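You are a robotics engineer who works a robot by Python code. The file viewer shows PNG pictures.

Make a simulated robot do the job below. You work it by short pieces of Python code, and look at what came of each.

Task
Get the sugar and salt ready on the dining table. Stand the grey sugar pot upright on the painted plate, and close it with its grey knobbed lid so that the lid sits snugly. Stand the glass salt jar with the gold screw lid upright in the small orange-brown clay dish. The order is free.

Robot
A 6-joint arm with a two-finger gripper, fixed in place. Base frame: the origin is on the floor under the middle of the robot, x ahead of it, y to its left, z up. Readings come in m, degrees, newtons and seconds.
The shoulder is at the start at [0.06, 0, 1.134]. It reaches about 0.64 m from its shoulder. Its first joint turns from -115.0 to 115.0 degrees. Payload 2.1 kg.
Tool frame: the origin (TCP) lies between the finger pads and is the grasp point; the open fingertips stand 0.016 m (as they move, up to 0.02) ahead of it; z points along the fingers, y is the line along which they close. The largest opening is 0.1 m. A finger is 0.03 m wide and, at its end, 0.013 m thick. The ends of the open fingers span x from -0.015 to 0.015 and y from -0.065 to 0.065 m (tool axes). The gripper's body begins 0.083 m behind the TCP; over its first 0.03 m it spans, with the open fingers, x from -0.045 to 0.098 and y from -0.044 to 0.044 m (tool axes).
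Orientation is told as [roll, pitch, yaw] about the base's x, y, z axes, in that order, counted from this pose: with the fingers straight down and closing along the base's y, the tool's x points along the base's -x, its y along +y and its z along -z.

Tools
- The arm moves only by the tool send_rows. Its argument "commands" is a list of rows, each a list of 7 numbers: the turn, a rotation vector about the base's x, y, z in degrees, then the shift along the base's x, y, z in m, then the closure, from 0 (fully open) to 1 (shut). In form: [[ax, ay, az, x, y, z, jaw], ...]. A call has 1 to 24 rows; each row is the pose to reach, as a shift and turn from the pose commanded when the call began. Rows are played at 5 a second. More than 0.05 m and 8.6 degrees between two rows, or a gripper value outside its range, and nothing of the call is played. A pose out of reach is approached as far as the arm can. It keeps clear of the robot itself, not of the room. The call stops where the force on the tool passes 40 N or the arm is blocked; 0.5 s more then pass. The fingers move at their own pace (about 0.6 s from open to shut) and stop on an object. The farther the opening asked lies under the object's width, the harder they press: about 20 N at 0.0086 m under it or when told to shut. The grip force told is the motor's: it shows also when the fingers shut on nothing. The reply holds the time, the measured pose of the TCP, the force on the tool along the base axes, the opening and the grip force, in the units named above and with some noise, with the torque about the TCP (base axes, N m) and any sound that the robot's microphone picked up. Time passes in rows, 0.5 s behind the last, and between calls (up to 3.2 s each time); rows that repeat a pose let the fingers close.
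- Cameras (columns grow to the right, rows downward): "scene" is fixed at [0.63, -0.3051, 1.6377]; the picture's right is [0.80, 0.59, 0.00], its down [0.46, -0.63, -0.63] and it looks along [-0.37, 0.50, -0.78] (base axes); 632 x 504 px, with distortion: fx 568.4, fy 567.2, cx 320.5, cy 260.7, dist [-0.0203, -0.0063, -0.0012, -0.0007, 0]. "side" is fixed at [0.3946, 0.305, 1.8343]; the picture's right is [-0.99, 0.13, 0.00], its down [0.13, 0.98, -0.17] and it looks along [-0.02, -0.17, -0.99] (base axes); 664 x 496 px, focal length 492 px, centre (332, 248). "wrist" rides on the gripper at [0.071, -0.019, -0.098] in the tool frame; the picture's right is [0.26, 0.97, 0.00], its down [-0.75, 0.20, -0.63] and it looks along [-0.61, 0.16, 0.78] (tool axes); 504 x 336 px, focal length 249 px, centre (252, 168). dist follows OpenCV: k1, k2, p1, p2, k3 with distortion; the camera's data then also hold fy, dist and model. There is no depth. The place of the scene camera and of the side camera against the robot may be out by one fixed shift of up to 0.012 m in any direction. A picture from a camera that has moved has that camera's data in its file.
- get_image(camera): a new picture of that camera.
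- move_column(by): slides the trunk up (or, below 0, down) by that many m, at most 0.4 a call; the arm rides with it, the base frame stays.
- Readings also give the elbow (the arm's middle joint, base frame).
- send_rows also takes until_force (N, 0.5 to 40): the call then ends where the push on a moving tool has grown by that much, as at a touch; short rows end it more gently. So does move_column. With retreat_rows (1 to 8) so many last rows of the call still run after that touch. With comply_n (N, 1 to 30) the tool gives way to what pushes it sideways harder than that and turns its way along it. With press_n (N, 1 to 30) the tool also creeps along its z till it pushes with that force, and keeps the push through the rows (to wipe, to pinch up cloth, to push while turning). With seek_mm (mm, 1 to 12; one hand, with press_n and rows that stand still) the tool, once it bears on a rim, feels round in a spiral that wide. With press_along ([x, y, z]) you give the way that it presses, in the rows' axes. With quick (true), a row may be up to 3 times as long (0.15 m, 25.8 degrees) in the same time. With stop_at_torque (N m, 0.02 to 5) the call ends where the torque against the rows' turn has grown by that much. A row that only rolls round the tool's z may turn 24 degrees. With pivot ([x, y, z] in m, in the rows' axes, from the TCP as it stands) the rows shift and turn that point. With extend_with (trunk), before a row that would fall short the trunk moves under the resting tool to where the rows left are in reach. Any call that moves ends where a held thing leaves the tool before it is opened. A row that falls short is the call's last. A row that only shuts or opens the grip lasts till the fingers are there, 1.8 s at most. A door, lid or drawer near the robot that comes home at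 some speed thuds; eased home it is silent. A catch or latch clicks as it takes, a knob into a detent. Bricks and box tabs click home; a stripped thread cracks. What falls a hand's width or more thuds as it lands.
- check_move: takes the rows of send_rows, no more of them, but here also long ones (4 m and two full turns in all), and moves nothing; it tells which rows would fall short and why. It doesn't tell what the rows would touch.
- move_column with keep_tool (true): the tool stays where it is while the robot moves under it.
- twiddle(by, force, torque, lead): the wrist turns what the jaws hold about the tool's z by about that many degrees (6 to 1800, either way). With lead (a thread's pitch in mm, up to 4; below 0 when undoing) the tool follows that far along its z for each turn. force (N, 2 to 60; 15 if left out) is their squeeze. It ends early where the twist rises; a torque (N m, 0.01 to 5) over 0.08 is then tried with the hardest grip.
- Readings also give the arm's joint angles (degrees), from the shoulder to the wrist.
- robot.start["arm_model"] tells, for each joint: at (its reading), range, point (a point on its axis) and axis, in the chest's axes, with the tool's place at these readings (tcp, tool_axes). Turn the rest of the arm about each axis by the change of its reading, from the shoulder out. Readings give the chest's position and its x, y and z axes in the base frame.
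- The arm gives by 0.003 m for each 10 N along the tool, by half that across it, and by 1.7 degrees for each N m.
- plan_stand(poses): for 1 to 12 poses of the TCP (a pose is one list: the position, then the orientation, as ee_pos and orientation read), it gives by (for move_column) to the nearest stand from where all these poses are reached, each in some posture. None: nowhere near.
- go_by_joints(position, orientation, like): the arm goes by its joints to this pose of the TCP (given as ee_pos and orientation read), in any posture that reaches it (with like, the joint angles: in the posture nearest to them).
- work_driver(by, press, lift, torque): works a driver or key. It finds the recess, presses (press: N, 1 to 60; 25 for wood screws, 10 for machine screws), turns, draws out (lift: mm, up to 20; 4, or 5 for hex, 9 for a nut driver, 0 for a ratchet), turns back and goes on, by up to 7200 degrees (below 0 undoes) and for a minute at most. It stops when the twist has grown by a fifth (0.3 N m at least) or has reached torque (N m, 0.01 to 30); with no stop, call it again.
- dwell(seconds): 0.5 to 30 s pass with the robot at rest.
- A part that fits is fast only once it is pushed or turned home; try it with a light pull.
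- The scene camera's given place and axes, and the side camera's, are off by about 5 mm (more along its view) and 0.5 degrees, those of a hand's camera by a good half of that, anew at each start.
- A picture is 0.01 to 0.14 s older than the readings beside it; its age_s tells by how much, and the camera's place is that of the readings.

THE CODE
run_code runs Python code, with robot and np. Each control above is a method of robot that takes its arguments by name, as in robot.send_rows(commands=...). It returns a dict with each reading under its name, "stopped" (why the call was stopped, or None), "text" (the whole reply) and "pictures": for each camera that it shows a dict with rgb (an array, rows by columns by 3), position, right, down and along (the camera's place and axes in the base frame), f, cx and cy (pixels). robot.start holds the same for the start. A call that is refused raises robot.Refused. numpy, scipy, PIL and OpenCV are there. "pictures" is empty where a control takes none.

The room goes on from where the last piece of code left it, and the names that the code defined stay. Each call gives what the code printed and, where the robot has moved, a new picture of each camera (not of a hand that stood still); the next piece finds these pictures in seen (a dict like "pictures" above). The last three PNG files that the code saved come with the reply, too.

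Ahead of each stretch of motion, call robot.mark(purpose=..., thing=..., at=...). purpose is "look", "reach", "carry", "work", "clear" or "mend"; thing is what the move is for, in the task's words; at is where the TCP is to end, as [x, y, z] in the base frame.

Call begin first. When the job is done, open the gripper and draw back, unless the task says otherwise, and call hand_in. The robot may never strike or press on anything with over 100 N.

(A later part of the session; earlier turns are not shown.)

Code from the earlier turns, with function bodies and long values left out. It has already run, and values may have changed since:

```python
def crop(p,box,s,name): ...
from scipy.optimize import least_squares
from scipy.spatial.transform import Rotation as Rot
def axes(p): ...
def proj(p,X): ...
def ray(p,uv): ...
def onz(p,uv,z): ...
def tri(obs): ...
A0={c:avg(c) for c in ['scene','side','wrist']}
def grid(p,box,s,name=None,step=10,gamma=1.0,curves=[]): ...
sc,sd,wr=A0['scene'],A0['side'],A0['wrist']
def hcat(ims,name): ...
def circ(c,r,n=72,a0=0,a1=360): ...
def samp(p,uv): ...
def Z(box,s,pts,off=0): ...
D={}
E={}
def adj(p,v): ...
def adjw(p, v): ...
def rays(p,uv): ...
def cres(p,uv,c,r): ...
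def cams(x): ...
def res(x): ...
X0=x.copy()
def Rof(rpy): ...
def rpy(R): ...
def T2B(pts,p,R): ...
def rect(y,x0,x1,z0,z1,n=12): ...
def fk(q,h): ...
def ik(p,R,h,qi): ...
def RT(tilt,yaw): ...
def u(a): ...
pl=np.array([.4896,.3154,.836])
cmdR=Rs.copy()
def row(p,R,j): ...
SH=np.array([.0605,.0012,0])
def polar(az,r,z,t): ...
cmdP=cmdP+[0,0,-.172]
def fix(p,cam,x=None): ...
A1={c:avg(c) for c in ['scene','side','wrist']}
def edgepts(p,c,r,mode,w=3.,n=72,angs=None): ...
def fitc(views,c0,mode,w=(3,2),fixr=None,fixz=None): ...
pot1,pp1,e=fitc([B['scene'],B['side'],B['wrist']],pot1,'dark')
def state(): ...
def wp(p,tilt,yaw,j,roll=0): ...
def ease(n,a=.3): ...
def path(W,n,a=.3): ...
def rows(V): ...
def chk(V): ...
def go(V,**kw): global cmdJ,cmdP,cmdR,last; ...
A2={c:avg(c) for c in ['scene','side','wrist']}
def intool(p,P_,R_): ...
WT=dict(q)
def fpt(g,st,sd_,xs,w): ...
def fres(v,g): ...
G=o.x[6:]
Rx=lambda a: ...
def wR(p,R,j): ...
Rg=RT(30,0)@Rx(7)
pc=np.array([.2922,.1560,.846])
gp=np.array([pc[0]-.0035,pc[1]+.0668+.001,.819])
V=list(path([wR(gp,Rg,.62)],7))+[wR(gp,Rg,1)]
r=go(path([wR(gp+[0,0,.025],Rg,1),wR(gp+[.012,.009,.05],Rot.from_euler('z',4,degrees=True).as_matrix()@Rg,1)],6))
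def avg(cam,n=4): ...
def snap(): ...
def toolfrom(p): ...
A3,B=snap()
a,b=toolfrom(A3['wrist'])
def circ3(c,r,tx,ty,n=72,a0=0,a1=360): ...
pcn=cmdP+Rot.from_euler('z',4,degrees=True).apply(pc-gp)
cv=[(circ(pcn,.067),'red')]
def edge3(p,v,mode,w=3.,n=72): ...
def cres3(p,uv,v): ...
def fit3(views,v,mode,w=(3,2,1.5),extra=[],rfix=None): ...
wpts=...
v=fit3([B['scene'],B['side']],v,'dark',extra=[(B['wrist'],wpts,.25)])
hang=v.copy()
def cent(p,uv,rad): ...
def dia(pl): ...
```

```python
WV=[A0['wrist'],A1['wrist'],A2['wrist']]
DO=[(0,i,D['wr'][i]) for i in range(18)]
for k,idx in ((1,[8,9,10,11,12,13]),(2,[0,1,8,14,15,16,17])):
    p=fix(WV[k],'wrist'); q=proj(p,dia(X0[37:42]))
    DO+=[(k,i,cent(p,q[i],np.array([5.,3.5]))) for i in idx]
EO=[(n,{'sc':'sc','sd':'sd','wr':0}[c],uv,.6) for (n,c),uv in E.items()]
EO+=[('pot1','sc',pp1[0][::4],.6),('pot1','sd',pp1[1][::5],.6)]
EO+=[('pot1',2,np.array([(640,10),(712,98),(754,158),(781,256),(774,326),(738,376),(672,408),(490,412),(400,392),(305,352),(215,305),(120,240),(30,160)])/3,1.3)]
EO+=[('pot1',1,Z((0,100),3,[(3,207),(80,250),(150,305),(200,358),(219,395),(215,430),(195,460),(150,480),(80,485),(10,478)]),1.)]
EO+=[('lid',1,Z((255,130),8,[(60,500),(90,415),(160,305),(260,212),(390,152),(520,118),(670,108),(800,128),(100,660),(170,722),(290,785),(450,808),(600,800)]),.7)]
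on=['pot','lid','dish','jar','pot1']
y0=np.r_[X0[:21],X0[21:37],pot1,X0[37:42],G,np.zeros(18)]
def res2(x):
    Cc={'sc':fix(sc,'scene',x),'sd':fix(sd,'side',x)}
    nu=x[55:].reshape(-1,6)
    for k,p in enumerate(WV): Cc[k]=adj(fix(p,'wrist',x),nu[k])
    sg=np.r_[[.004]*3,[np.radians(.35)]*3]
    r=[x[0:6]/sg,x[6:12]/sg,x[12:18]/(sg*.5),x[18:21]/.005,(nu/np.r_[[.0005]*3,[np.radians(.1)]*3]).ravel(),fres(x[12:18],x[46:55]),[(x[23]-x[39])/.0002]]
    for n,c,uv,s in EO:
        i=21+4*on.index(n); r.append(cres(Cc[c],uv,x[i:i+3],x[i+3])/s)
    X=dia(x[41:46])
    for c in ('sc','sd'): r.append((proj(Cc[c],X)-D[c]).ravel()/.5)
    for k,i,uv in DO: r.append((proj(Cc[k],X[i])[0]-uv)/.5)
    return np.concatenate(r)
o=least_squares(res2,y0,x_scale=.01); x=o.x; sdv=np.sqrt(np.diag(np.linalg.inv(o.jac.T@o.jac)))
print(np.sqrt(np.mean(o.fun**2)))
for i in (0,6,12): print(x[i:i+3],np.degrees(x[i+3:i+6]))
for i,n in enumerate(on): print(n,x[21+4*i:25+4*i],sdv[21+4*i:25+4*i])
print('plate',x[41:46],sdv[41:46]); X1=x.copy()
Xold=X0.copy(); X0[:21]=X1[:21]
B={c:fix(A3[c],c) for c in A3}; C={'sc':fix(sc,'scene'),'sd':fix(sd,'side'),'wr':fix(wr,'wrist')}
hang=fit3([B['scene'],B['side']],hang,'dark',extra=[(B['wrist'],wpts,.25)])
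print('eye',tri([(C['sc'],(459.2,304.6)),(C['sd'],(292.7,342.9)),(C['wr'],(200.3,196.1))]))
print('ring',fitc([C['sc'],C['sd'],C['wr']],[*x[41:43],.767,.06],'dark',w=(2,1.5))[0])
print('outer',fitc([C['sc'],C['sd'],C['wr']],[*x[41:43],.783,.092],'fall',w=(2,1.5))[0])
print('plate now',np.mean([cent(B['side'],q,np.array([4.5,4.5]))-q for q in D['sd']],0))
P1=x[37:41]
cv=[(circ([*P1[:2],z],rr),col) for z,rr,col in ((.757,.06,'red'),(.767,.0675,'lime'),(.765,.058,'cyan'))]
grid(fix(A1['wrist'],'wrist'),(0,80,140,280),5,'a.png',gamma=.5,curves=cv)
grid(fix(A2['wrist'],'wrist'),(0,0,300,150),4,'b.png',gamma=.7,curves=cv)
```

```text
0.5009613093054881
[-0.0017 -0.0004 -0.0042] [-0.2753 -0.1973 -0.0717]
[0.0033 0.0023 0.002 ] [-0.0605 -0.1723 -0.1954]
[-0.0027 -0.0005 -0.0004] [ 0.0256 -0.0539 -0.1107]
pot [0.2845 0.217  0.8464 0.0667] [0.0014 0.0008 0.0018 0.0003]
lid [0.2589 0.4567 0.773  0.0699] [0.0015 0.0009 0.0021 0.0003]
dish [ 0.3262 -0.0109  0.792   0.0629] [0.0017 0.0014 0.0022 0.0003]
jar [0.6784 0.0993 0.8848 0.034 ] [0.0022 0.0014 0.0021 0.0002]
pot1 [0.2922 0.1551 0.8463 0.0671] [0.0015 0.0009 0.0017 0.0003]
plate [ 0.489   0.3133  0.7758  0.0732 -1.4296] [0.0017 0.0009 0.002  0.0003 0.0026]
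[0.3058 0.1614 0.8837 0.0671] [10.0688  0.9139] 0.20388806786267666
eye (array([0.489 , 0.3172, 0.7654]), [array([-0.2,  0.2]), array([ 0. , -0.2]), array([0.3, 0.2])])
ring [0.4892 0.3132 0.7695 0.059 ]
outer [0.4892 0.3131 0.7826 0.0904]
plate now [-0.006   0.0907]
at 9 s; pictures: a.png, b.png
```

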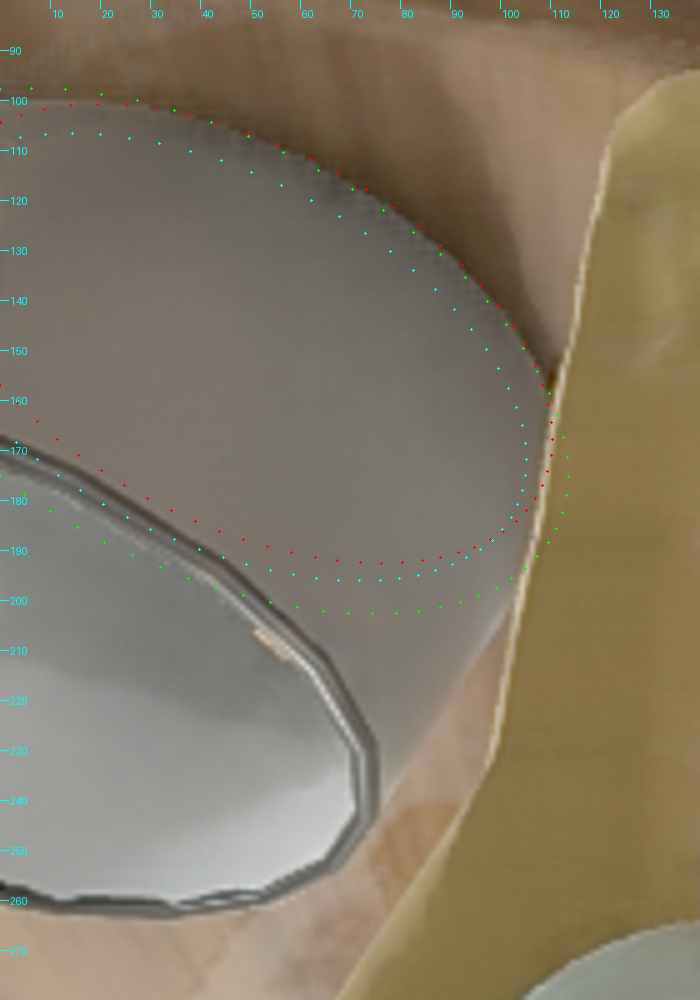

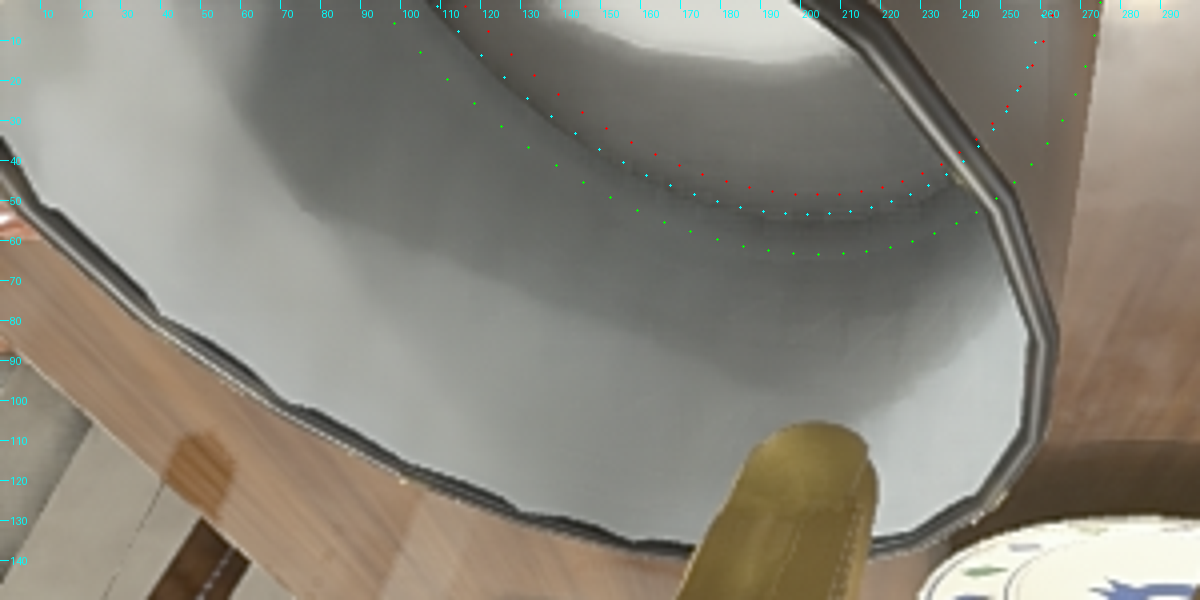

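```python
Rz=lambda a:Rot.from_euler('z',a,degrees=True).as_matrix()
PL=np.array([.4891,.3132])
def level_pose(h,target,dyaw,frac=1.):
    Q=Rz(dyaw)@Rot.from_rotvec([-h[4]*frac,-h[5]*frac,0]).as_matrix()
    return np.asarray(target)+Q@(cmdP-h[:3]),Q@cmdR
mid=np.r_[(hang[:2]*.6+PL*.4),.903]
W=[wR(*level_pose(hang,mid,20,.85),1),wR(*level_pose(hang,np.r_[hang[:2]*.12+PL*.88,.899],46),1),wR(*level_pose(hang,[*PL,.886],52),1)]
V=path(W,16,.35)
q=np.array(last['joint angles'])
for v in V[::3]:
    q,e=ik(v[:3],Rof(v[3:6]),.9621,q); print(v,q.round(0),round(e,1))
print(chk(list(V)+[wR(*level_pose(hang,[*PL,.85],52),1),wR(*level_pose(hang,[*PL,.92],52),1)]))
robot.mark(purpose='carry',thing='grey sugar pot',at=level_pose(hang,[*PL,.858],52)[0].tolist())
r=go(V)
A4,B=snap()
h2=fit3([B['scene'],B['side']],[*PL,.886,.067,0,0],'dark')
cv=[(circ3(h2[:3],*h2[3:]),'red'),(dia(X1[41:46]),'lime')]
hcat([grid(B['scene'],(400,200,530,355),6,curves=cv),grid(B['side'],(235,290,345,410),6,curves=cv)],'a.png')
grid(B['wrist'],(0,0,504,336),2,'b.png',step=20,curves=cv)
```

```text
[  0.3016   0.2339   0.8693  -7.2803 -29.9952   4.502    1.    ] [-63.  21.   0. 107. -40.  50.  85.] 0.0
[  0.316    0.2497   0.8735 -11.2932 -29.9268  12.039    1.    ] [-62.  25.   0.  99. -39.  53.  77.] 0.0
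[  0.3486   0.2823   0.8777 -16.7564 -29.8127  27.7562   1.    ] [-60.  32.   0.  87. -39.  52.  59.] 0.0
[  0.388    0.3171   0.8758 -18.3146 -29.7215  45.1532   1.    ] [-55.  39.   0.  76. -34.  44.  35.] 0.0
[  0.4215   0.3433   0.8689 -18.6561 -29.6951  58.0867   1.    ] [-50.  48.   0.  61. -22.  41.  10.] 0.0
[  0.4328   0.3511   0.859  -18.6561 -29.6951  61.8163   1.    ] [-48.  52.   0.  56. -18.  41.   2.] 0.0
every row is in reach
time_s: 13.6
ee_pos: [0.4327, 0.3503, 0.8592]
orientation: [-18.9, -29.7, 62.2]
ft_force: [0.2, -0.4, -4.3]
wrist_torque: [0.21, 0.26, 0.04]
finger_gap: 0.0065
grip_force: 19.9
joint angles: [-48.2, 51.5, 0.0, 56.5, -18.2, 40.3, 1.7]
elbow: [0.1885, 0.1423, 1.0737]
joints allow a turn about the tool's z of: [170.0, -170.0]
trunk travel left (down, up): [-0.597, 0.393]
chest position: [0.0009, 0.0009, 0.9619]
chest axes: [[1.0, 0.0, -0.0008], [0.0, 1.0, -0.0007], [0.0008, 0.0007, 1.0]]
cmd [0.4328 0.3511 0.859 ] [-18.6561 -29.6951  61.8163]
cam sd [0. 0. 0.]
[0.4903 0.3124 0.8854 0.0671] [0.6175 0.6631] 0.17796046806213808
at 14 s; pictures: scene, wrist, side, a.png, b.png
```

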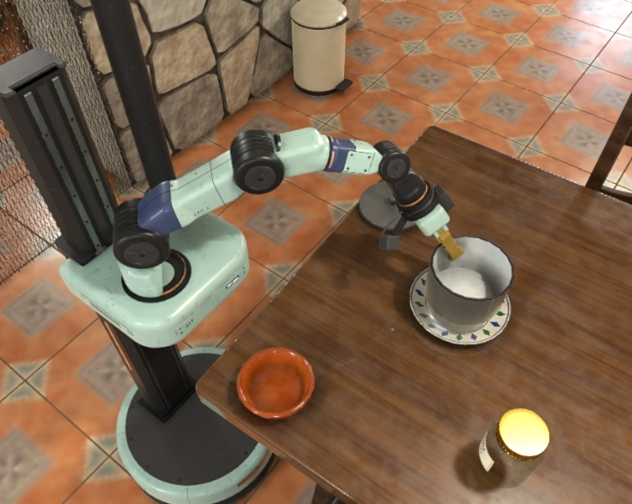

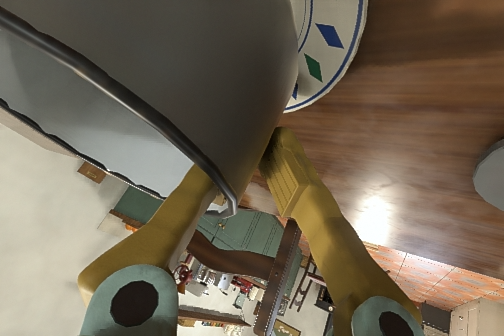

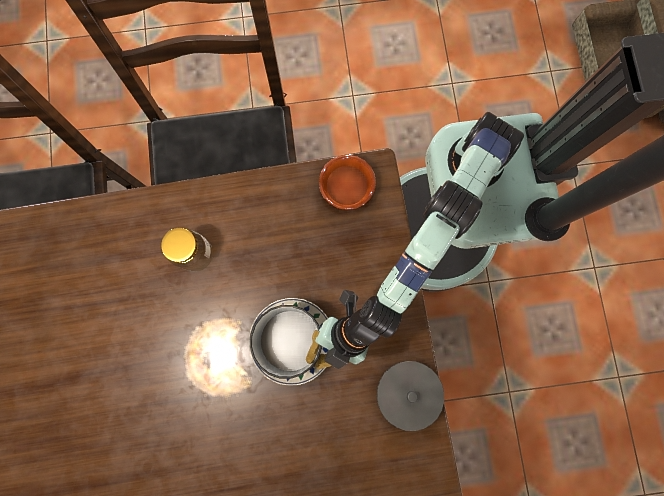

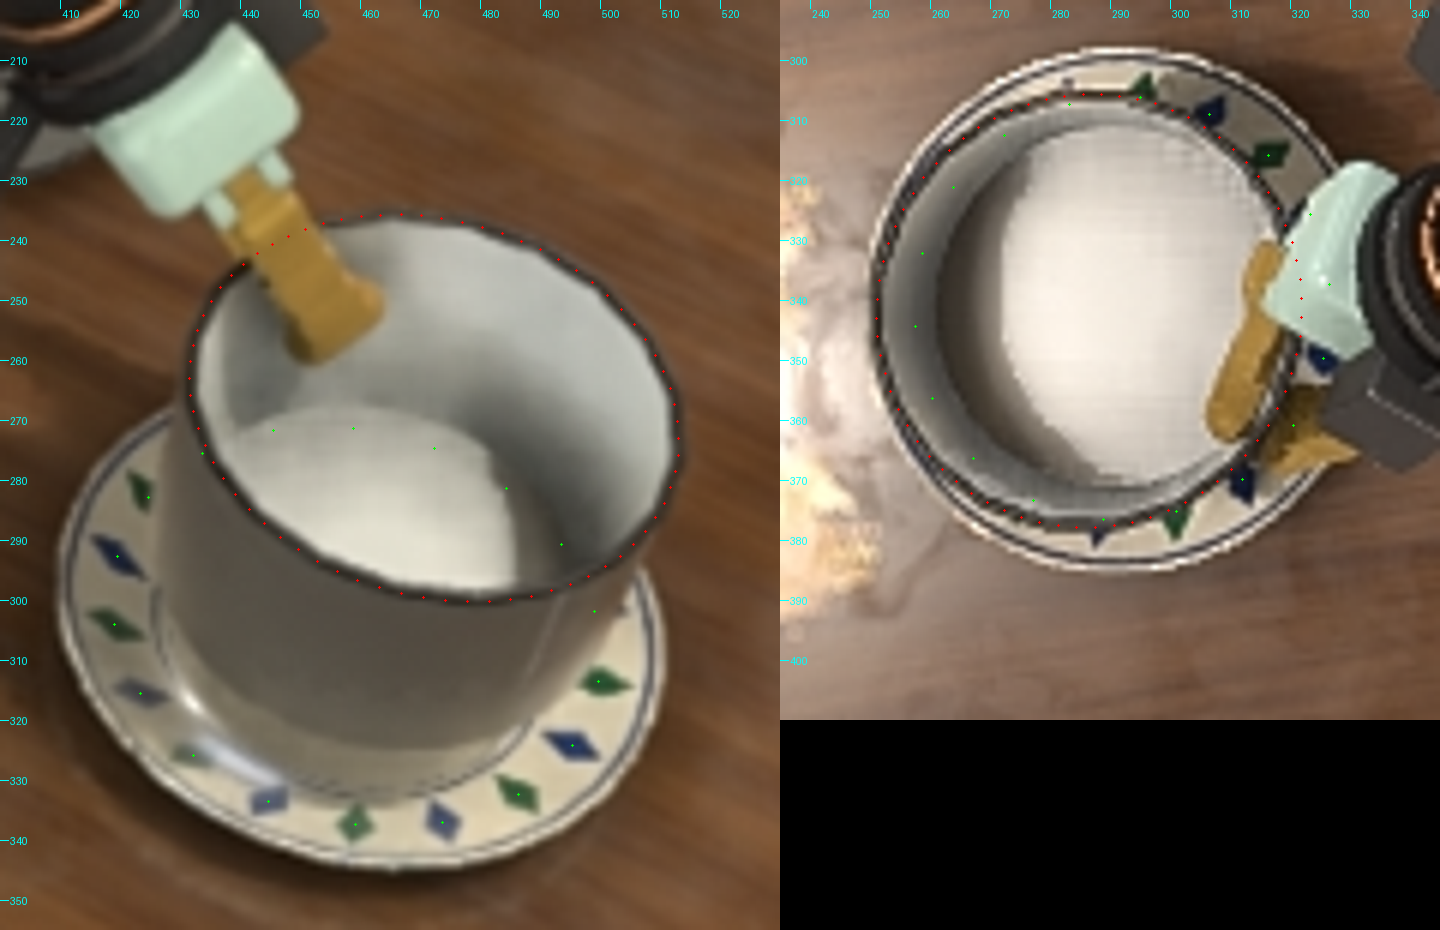

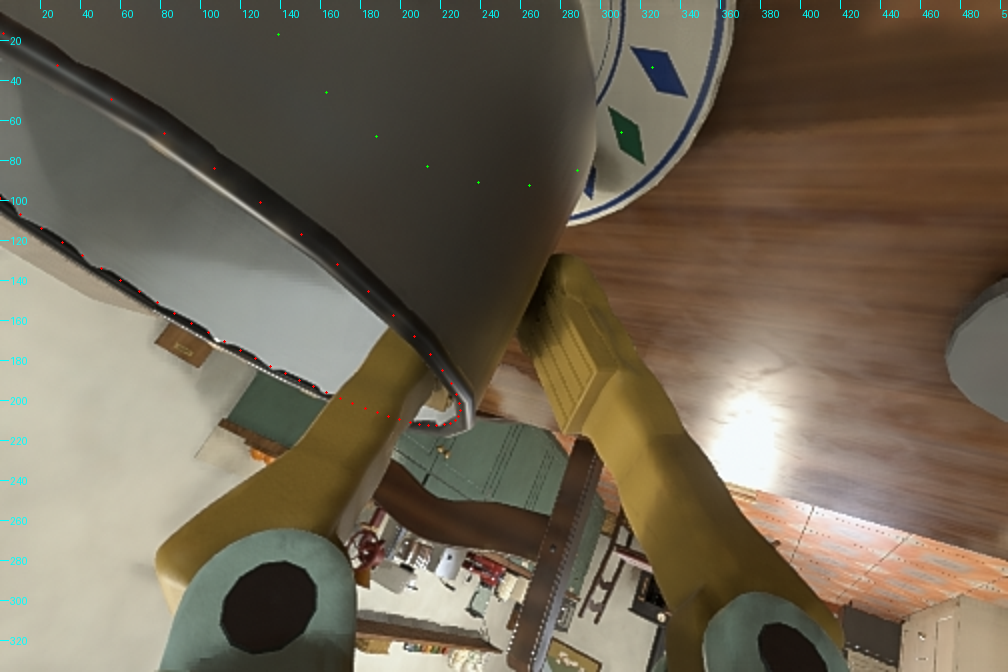

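```python
W=[wR(*level_pose(h2,[*PL,z],0,f),1) for z,f in ((.881,.3),(.876,.6),(.871,.8),(.866,.8),(.862,.8),(.8595,.8),(.8575,.8),(.8555,.8),(.8535,.8),(.8515,.8),(.8495,.8),(.8475,.8))]
r=go(W,until_force=3.5)
A5,B=snap()
h3=fit3([B['scene'],B['side']],[*PL,.856,.067,0,0],'dark')
cv=[(circ3(h3[:3],*h3[3:]),'red'),(dia(X1[41:46]),'lime')]
hcat([grid(B['scene'],(400,200,530,355),6,curves=cv),grid(B['side'],(235,290,345,410),6,curves=cv)],'a.png')
```

```text
time_s: 16.1
ee_pos: [0.4305, 0.3504, 0.8282]
orientation: [-19.3, -29.2, 62.5]
ft_force: [1.0, -0.1, -4.6]
wrist_torque: [0.16, 0.27, 0.01]
finger_gap: 0.0059
grip_force: 19.0
joint angles: [-48.6, 54.1, 0.0, 60.0, -21.6, 35.1, 5.6]
elbow: [0.1892, 0.148, 1.0669]
joints allow a turn about the tool's z of: [160.0, -180.0]
trunk travel left (down, up): [-0.597, 0.393]
chest position: [0.0009, 0.0008, 0.9618]
chest axes: [[1.0, -0.0001, -0.0008], [0.0001, 1.0, -0.0007], [0.0008, 0.0007, 1.0]]
stopped in row 10: the force on the tool changed by as much as was asked; the commanded pose now lies on the row's line, as far along as the tool got
cmd [0.4305 0.3504 0.8282] [-19.3 -29.2  62.5]
cam sd [0. 0. 0.]
[0.4887 0.3139 0.858  0.0671] [-0.7769 -0.6737] 0.21410043798541734
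at 16 s; pictures: scene, wrist, side, a.png
```

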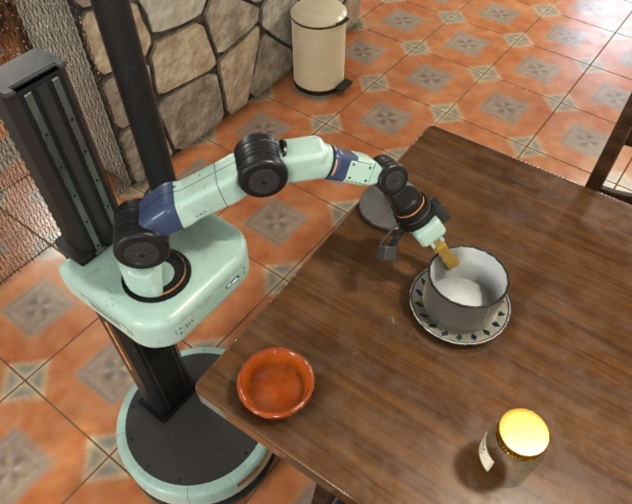

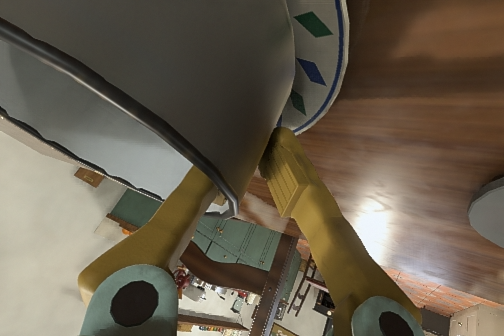

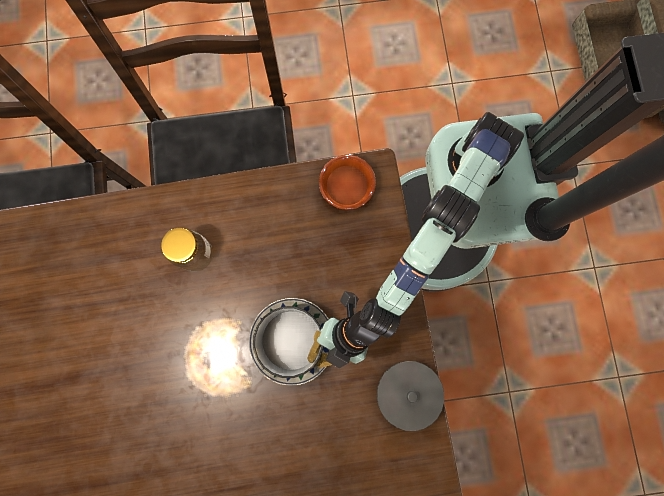

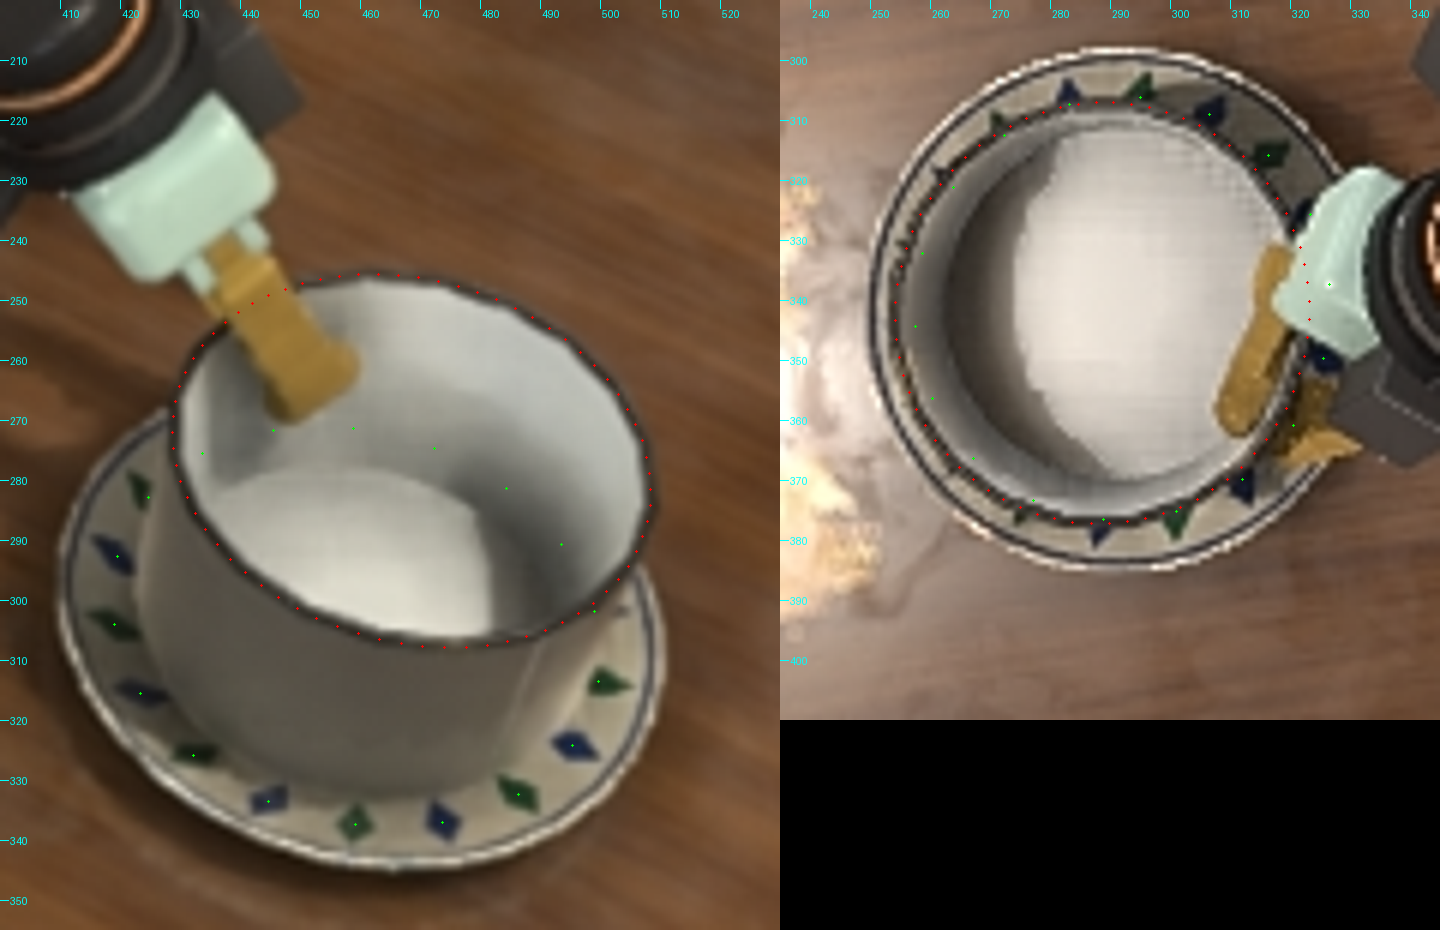

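```python
cmdP=np.r_[W[9][:2],.829]; cmdR=Rof(W[9][3:6]); print(cmdP,rpy(cmdR))
lid=X1[25:29]
azl=np.degrees(np.arctan2(*(lid[:2]-SH[:2])[::-1])); print(azl)
lidnow=fitc([B['scene'],B['side']],lid,'any',w=(2,1.5))[0]; print(lidnow)
Rl=RT(39,azl); knob=np.r_[lid[:2],.789]
gl=knob-Rl@[.004,0,.008]; hov=gl+[0,0,.035]-.012*u(azl)
p0=cmdP.copy(); Rr=cmdR.copy()
robot.mark(purpose='clear',thing='grey sugar pot',at=(p0+[0,0,.075]).tolist())
back=-Rr[:,2]*[1,1,0]
V=[wR(p0+[0,0,-.001],Rr,.9),wR(p0+[0,0,-.001],Rr,.6)]+[wR(p0+np.array([0,0,.075])*s+back*.015*s,Rr,.6) for s in ease(5,.35)]
r=go(V)
if r and not r['stopped']:
    robot.mark(purpose='reach',thing='grey knobbed lid',at=gl.tolist())
    m=wR((cmdP+hov)/2,RT(35,65)@Rx(8),.58); m[2]=.90
    r=go(path([m,wR(hov,Rl,.56)],11,.3))
A6,B=snap()
h3=fit3([B['scene'],B['side']],[*PL,.856,.067,0,0],'dark')
cv=[(circ3(h3[:3],*h3[3:]),'red'),(dia(X1[41:46]),'lime'),(circ(lid[:3],lid[3]),'red'),(circ(knob,.011,18),'cyan')]
hcat([grid(B['scene'],(400,200,530,355),6,curves=cv),grid(B['side'],(235,290,345,410),6,curves=cv)],'a.png')
grid(B['wrist'],(100,0,420,200),4,'b.png',step=20,curves=cv)
```

```text
[0.4318 0.3517 0.829 ] [-19.4615 -29.5077  62.2141]
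66.46454703128312
[0.2582 0.4571 0.7721 0.0698]
time_s: 18.9
ee_pos: [0.4227, 0.3482, 0.9033]
orientation: [-19.1, -29.6, 62.3]
ft_force: [-0.2, -0.7, 0.3]
wrist_torque: [0.01, -0.02, -0.02]
finger_gap: 0.0401
grip_force: 0.2
joint angles: [-49.1, 47.1, 0.0, 52.4, -16.5, 48.9, -0.7]
elbow: [0.1775, 0.135, 1.0882]
joints allow a turn about the tool's z of: [170.0, -170.0]
trunk travel left (down, up): [-0.597, 0.393]
chest position: [-0.0001, 0.0006, 0.9614]
chest axes: [[1.0, 0.0, -0.0001], [0.0, 1.0, -0.0003], [0.0001, 0.0003, 1.0]]
cmd [0.4242 0.3478 0.904 ] [-19.4615 -29.5077  62.2141]
time_s: 21.4
ee_pos: [0.2515, 0.4436, 0.8332]
orientation: [-0.2, -39.0, 66.6]
ft_force: [-0.7, 0.7, -0.2]
wrist_torque: [0.0, -0.01, -0.02]
finger_gap: 0.0428
grip_force: 0.0
joint angles: [-66.7, 41.4, 0.0, 86.9, -1.4, 12.6, 1.4]
elbow: [0.1273, 0.1532, 1.1066]
joints allow a turn about the tool's z of: [170.0, -170.0]
trunk travel left (down, up): [-0.597, 0.393]
chest position: [-0.0001, 0.0006, 0.9614]
chest axes: [[1.0, 0.0, 0.0], [0.0, 1.0, -0.0003], [0.0, 0.0003, 1.0]]
cmd [0.2533 0.4439 0.8327] [ -0.     -39.      66.4645]
cam sd [0. 0. 0.]
[0.4889 0.3139 0.858  0.0672] [-0.3708 -0.2307] 0.21358963323183325
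at 21 s; pictures: scene, wrist, side, a.png, b.png
```

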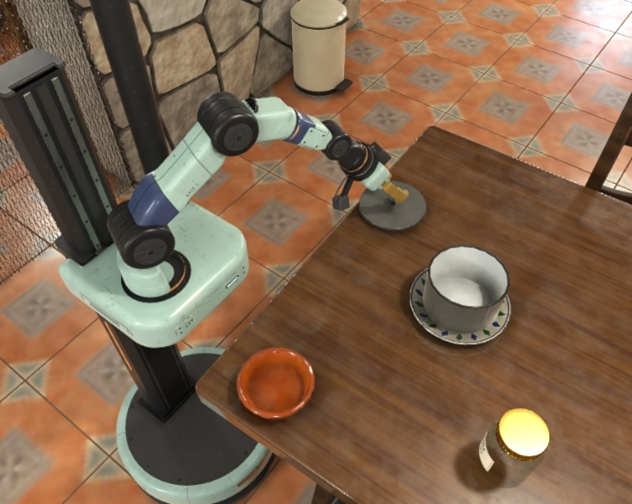

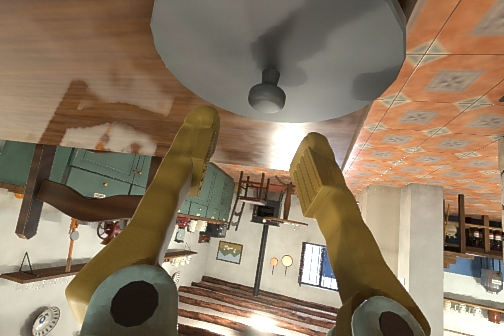

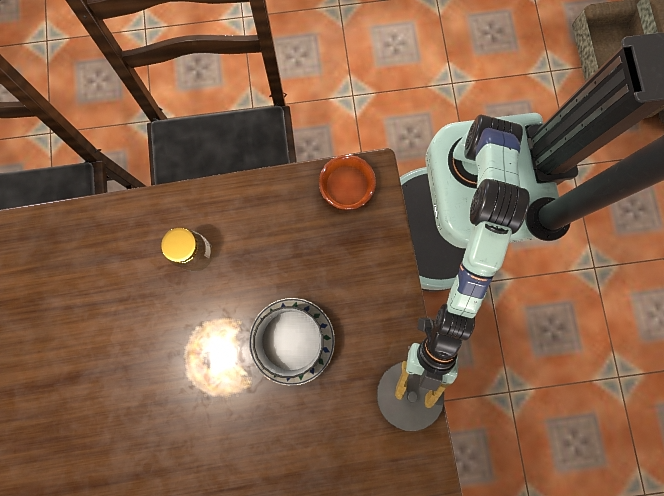

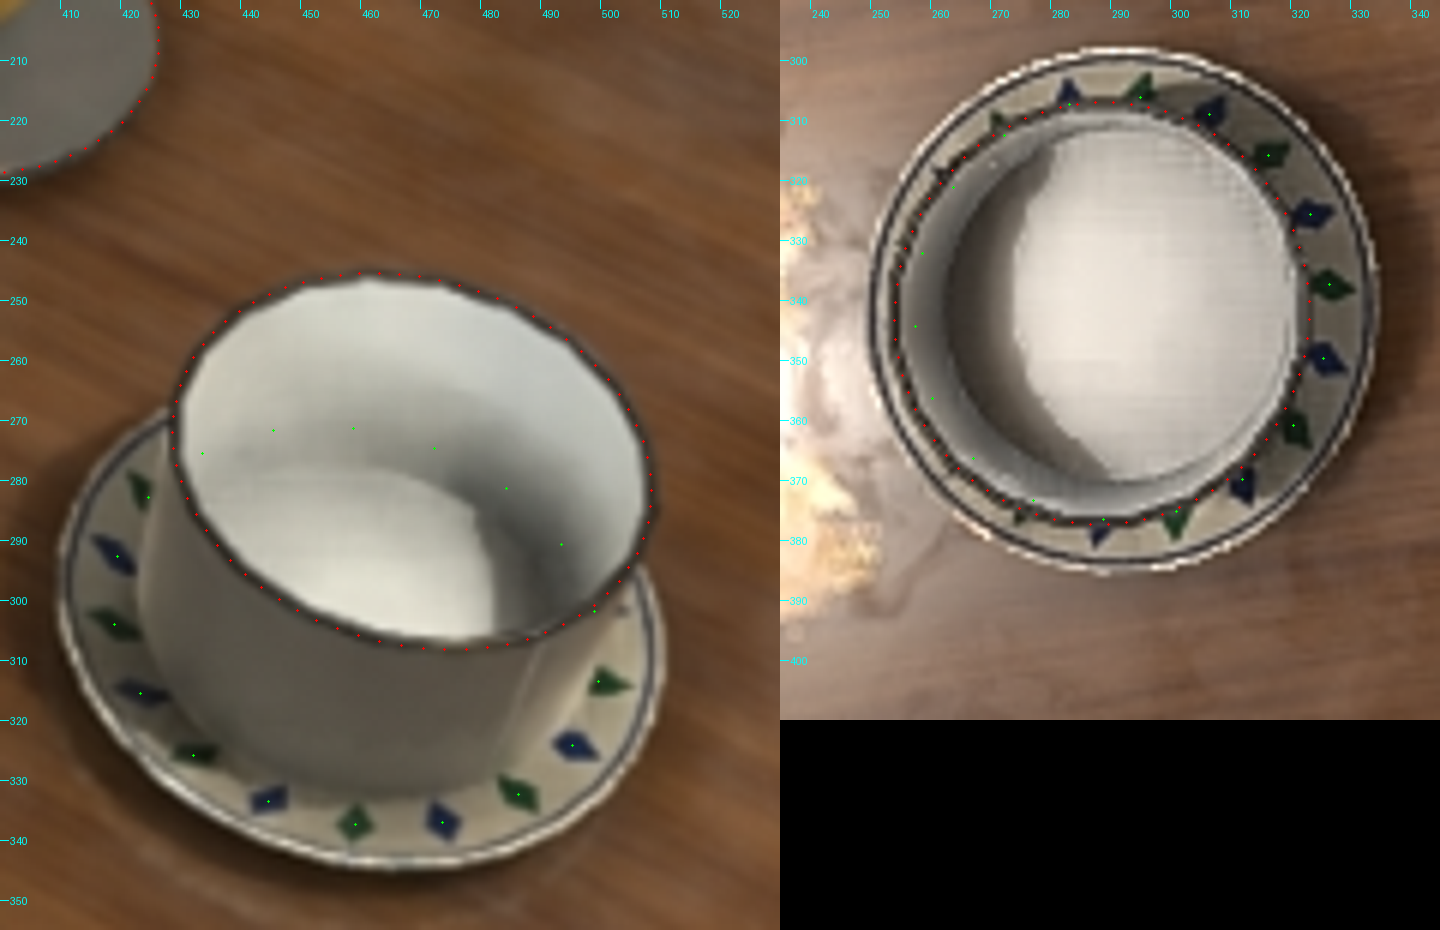

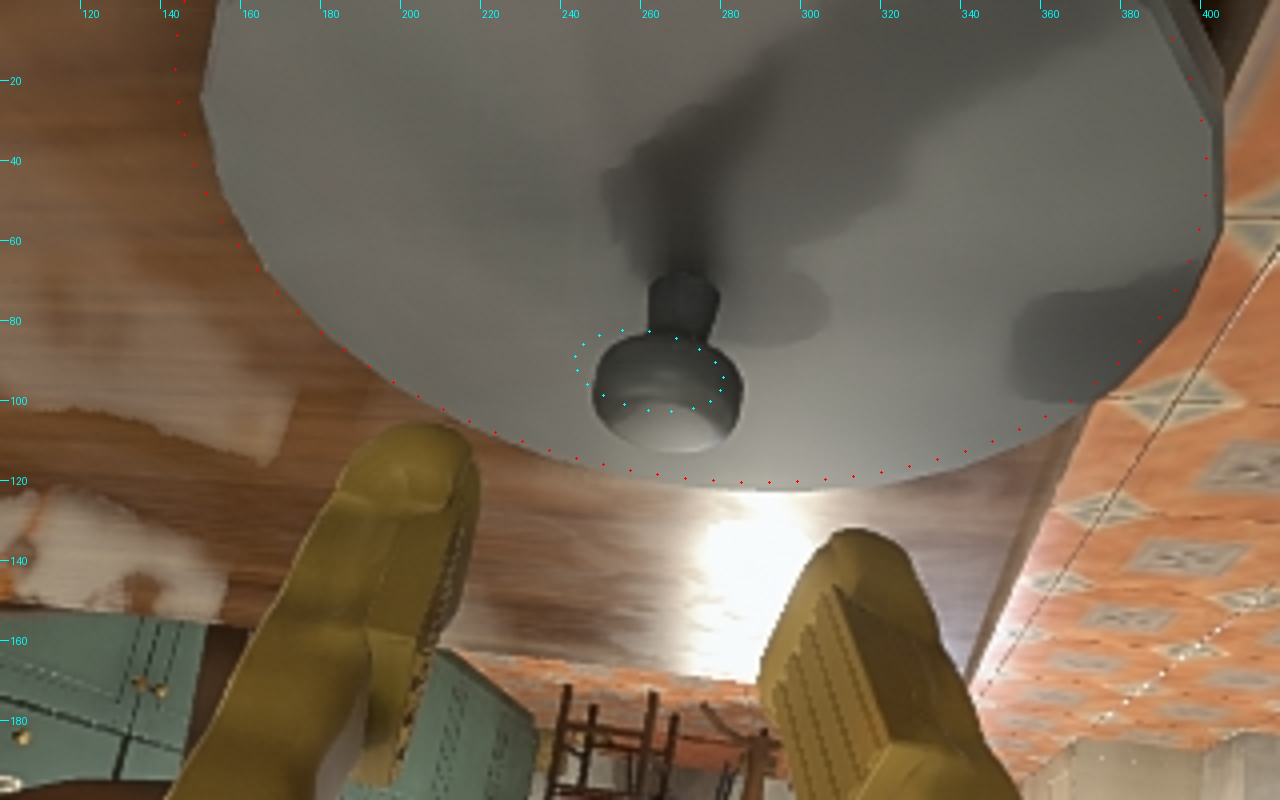

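```python
WV+=[A6['wrist'],A4['wrist']]
lid6=Z((100,0),4,[(211,30),(202,95),(220,185),(266,270),(335,345),(420,405),(520,448),(630,477),(750,491),(860,486),(960,468),(1050,435),(1125,385),(1185,315),(1213,228),(1211,125),(1170,30)])
EO+=[('lid',3,lid6,1.)]
p=fix(A4['wrist'],'wrist'); q=proj(p,dia(X1[41:46]))
for uv in [(329.5,36),(313.5,67.5)]:
    DO.append((4,int(np.linalg.norm(q-uv,axis=1).argmin()),np.array(uv)))
o=least_squares(res2,np.r_[X1,np.zeros(12)],x_scale=.01); x=o.x; sdv=np.sqrt(np.diag(np.linalg.inv(o.jac.T@o.jac)))
print(np.sqrt(np.mean(o.fun**2)))
for i in (0,6,12): print(x[i:i+3],np.degrees(x[i+3:i+6]))
for i,n in enumerate(on): print(n,x[21+4*i:25+4*i],sdv[21+4*i:25+4*i])
print('plate',x[41:46],sdv[41:46]); print(x[55:].reshape(-1,6)); X2=x.copy(); X0[:21]=x[:21]
lid=x[25:29]; w6=adj(fix(A6['wrist'],'wrist'),x[55:].reshape(-1,6)[3])
cv=[(circ(lid[:3],lid[3]),'red'),(circ([*lid[:2],.7775],.0055,24),'lime'),(circ([*lid[:2],.791],.011,36),'cyan'),(circ([*lid[:2],.7965],.008,36),'yellow')]
grid(w6,(235,55,305,125),12,'a.png',gamma=.6,curves=cv)
a,b=toolfrom(A6['wrist']); print(a,rpy(b))
def caps(y,z,hx,rad):
    g=np.random.default_rng(0).normal(size=(4000,3)); g/=np.linalg.norm(g,axis=1)[:,None]
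    return g*rad+np.c_[np.sign(g[:,0])*hx,np.full(4000,y),np.full(4000,z)]
from scipy.spatial import ConvexHull
wt=adjw(WT,x[12:18])
tipL=Z((170,95),10,[(182,180),(240,128),(340,102),(420,122),(468,170),(495,260),(130,280)]); tipR=Z((280,120),10,[(1075,195),(1030,145),(950,120),(890,140),(820,215),(740,380),(703,490),(715,570)],600)
def f(v):
    out=[]
    for s,pts in ((-1,tipL),(1,tipR)):
        d=rays(wt,pts); d/=np.linalg.norm(d,axis=1)[:,None]
        Cc=np.c_[np.linspace(-v[2],v[2],60),np.full(60,s*v[0]),np.full(60,v[1])]-wt['position']
        out+=list(np.linalg.norm(np.cross(d[:,None],Cc[None]),axis=-1).min(1)-v[3])
    return np.array(out)*1000
o=least_squares(f,[.03,.01,.008,.007],x_scale=.001); print('tip capsule y,z,half length,radius',o.x,o.fun.round(1))
```

```text
0.5052904092356907
[-0.0019 -0.0008 -0.0045] [-0.2553 -0.1295 -0.0618]
[0.003  0.0022 0.0025] [-0.0219 -0.1012 -0.1802]
[-0.0029 -0.0017 -0.0023] [ 0.1075 -0.009  -0.1034]
pot [0.2824 0.2164 0.8462 0.0668] [0.0007 0.0006 0.0014 0.0002]
lid [0.2565 0.4566 0.7728 0.0699] [0.0005 0.0007 0.0015 0.0003]
dish [ 0.3241 -0.0116  0.7915  0.063 ] [0.0011 0.0012 0.0019 0.0003]
jar [0.6767 0.0987 0.884  0.034 ] [0.0016 0.0013 0.0017 0.0002]
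pot1 [0.2901 0.1545 0.8461 0.0672] [0.0008 0.0007 0.0013 0.0003]
plate [ 0.487   0.3131  0.7751  0.0732 -1.4294] [0.0009 0.0007 0.0015 0.0003 0.0026]
[[-0.0001  0.0001 -0.0002  0.0012  0.0001  0.    ]
 [-0.0002  0.0002 -0.0001 -0.0004  0.0004  0.0015]
 [ 0.0001 -0.0002  0.0002 -0.0008  0.0005 -0.0006]
 [ 0.0001 -0.0003 -0.0001 -0.0007 -0.0001 -0.0003]
 [ 0.0001  0.0001  0.0002  0.0006 -0.0003  0.0001]]
[0.252  0.4442 0.8334] [ -0.357  -38.9824  66.6505]
tip capsule y,z,half length,radius [0.0307 0.0128 0.0075 0.0086] [-0.3 -0.4 -0.   0.4  0.3 -0.2  0.8 -0.7 -0.   0.5  0.3 -0.3 -0.2 -0.3  0.2]
at 21 s; pictures: a.png
```

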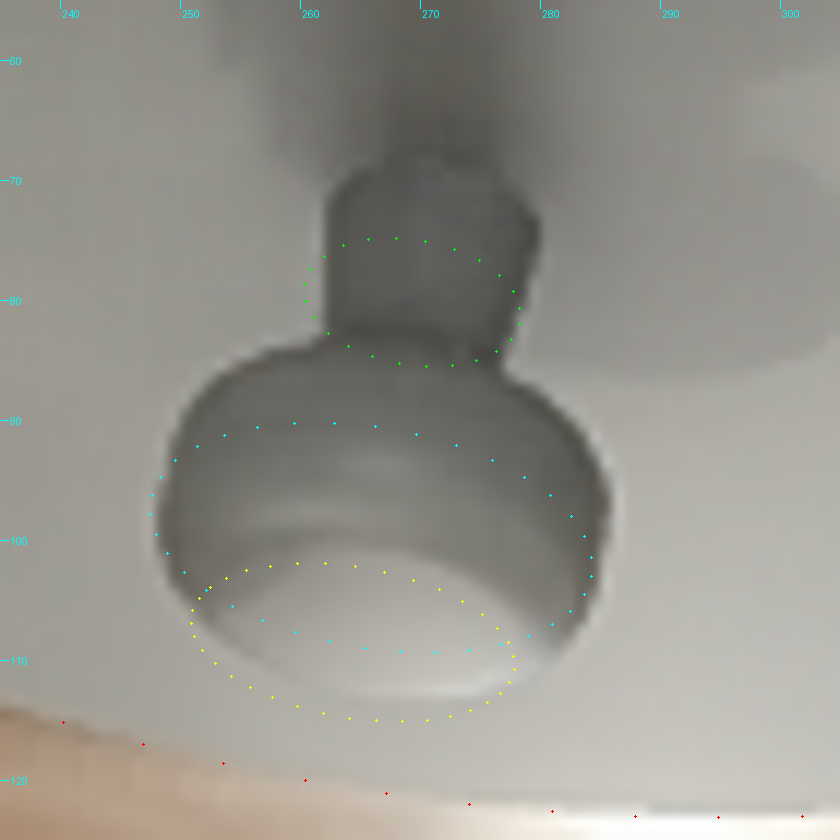

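```python
cmdP=cmdP+[-.0013,.0002,0]
gl=np.array([.2562,.4567,.7975])-.001*u(azl)
robot.mark(purpose='reach',thing='grey knobbed lid',at=gl.tolist())
V=list(path([wR(gl,Rl,.6)],7))+[wR(gl,Rl,1)]
r=go(V)
A7,B=snap(); a,b=toolfrom(A7['wrist']); print(a,rpy(b))
cv=[(circ(lid[:3],lid[3]),'red')]
grid(B['wrist'],(0,0,504,336),3,'a.png',step=20,gamma=.8,curves=cv)
```

```text
time_s: 23.9
ee_pos: [0.2557, 0.4549, 0.7984]
orientation: [-0.3, -38.8, 66.6]
ft_force: [-0.8, -0.3, 0.1]
wrist_torque: [0.02, 0.0, -0.02]
finger_gap: 0.0202
grip_force: 20.0
joint angles: [-66.8, 49.6, 0.0, 81.8, -2.1, 9.6, 2.2]
elbow: [0.1355, 0.1687, 1.0777]
joints allow a turn about the tool's z of: [170.0, -180.0]
trunk travel left (down, up): [-0.597, 0.393]
chest position: [-0.0001, 0.0006, 0.9614]
chest axes: [[1.0, 0.0, 0.0], [0.0, 1.0, -0.0004], [0.0, 0.0004, 1.0]]
cmd [0.2558 0.4558 0.7975] [ -0.     -39.      66.4645]
cam sd [0. 0. 0.]
[0.2569 0.4555 0.7994] [ -0.2014 -38.876   66.5963]
at 24 s; pictures: scene, wrist, side, a.png
```

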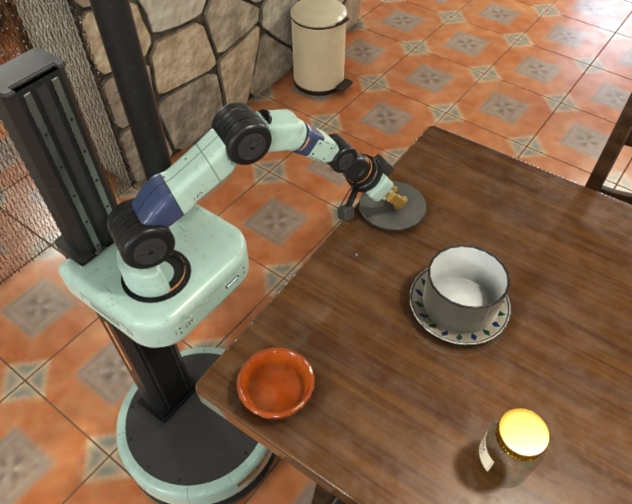

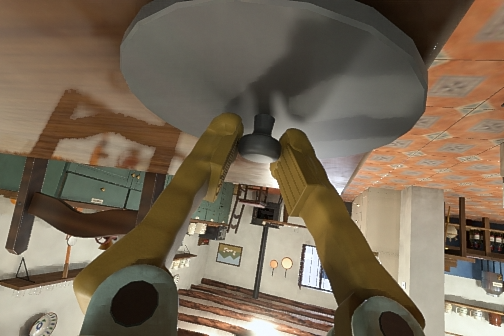

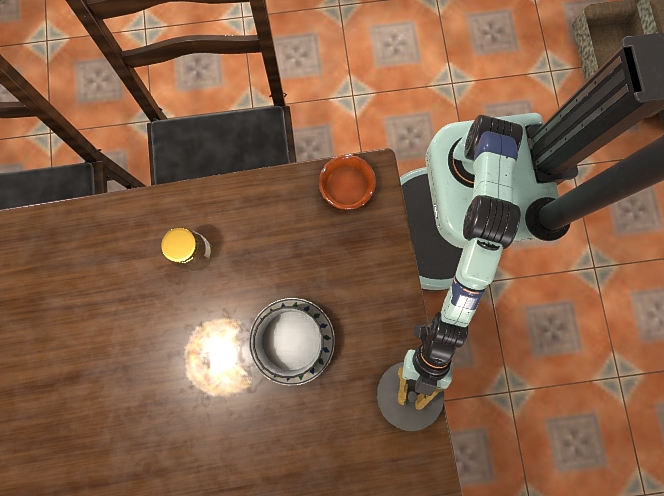

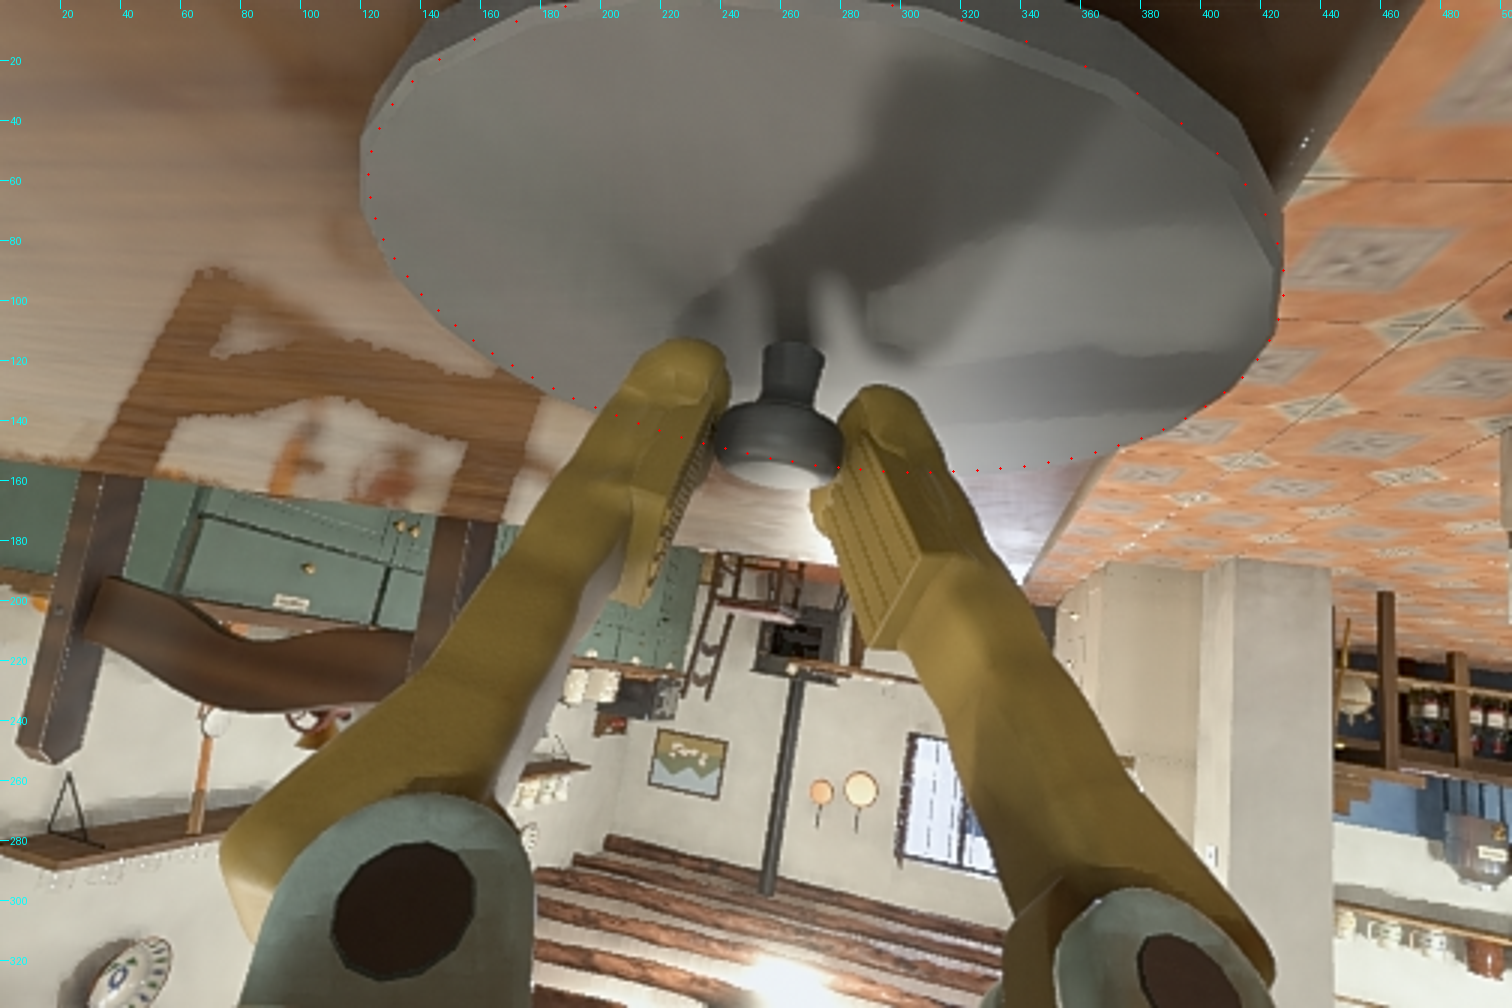

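```python
h3=fit3([B['scene'],B['side']],[.487,.3135,.857,.067,0,0],'dark')
lg=fit3([B['scene'],B['side'],B['wrist']],[*lid,0,0],'any',w=(3,2))
azp=np.degrees(np.arctan2(*(h3[:2]-SH[:2])[::-1])); print(azp)
off=Rz(azp-azl)@(cmdP-np.r_[lid[:2]+[.0006,-.0003],lid[2]]); print(off)
tp=np.r_[h3[:2]+off[:2],.916]
rl=np.linalg.norm((cmdP-SH)[:2]); rp=np.linalg.norm((tp-SH)[:2])
W=[wR(*polar(azl-.5,rl,.83,39),1),wR(*polar(azl-6,rl+.004,.895,39),1),wR(*polar(azl-15,rl+.014,.927,39),1),wR(*polar(azp+4,rp-.006,.927,39),1),wR(tp,RT(39,azp),1)]
V=path(W,17,.3)
robot.mark(purpose='carry',thing='grey knobbed lid',at=[*map(float,tp[:2]),.889])
r=go(V)
A8,B=snap(); a,b=toolfrom(A8['wrist']); print(a,rpy(b))
l2=fit3([B['scene'],B['side'],B['wrist']],[*(cmdP-off),.07,0,0],'any',w=(3,2))
cv=[(circ3(l2[:3],*l2[3:]),'red'),(circ3(h3[:3],*h3[3:]),'lime')]
hcat([grid(B['scene'],(400,200,530,355),6,curves=cv),grid(B['side'],(235,290,345,410),6,curves=cv)],'a.png')
grid(B['wrist'],(80,0,460,200),4,'b.png',step=20,gamma=.8,curves=cv)
```

```text
[0.487  0.3136 0.8575 0.0673] [-0.342  -0.1596] 0.20053127017782071
[0.257  0.4557 0.7741 0.0698] [ 0.6007 -0.1695] 0.35549834675078296
36.22086518778979
[-0.0014  0.0002  0.0247]
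time_s: 27.7
ee_pos: [0.4862, 0.3125, 0.9164]
orientation: [0.1, -39.1, 36.0]
ft_force: [-0.7, 0.4, -1.4]
wrist_torque: [-0.05, 0.01, 0.01]
finger_gap: 0.0202
grip_force: 19.9
joint angles: [-36.2, 49.8, 0.0, 46.5, 0.1, 44.6, 0.0]
elbow: [0.2102, 0.1079, 1.0776]
joints allow a turn about the tool's z of: [170.0, -170.0]
trunk travel left (down, up): [-0.597, 0.393]
chest position: [0.0001, 0.0006, 0.9614]
chest axes: [[1.0, 0.0, -0.0002], [0.0, 1.0, -0.0003], [0.0002, 0.0003, 1.0]]
cmd [0.4856 0.3138 0.916 ] [  0.     -39.      36.2209]
cam sd [0. 0. 0.]
[0.487  0.3133 0.9166] [  0.186  -39.0083  35.9775]
[0.4877 0.314  0.8909 0.0702] [ 0.7856 -0.5329] 0.45067153047965336
at 28 s; pictures: scene, wrist, side, a.png, b.png
```

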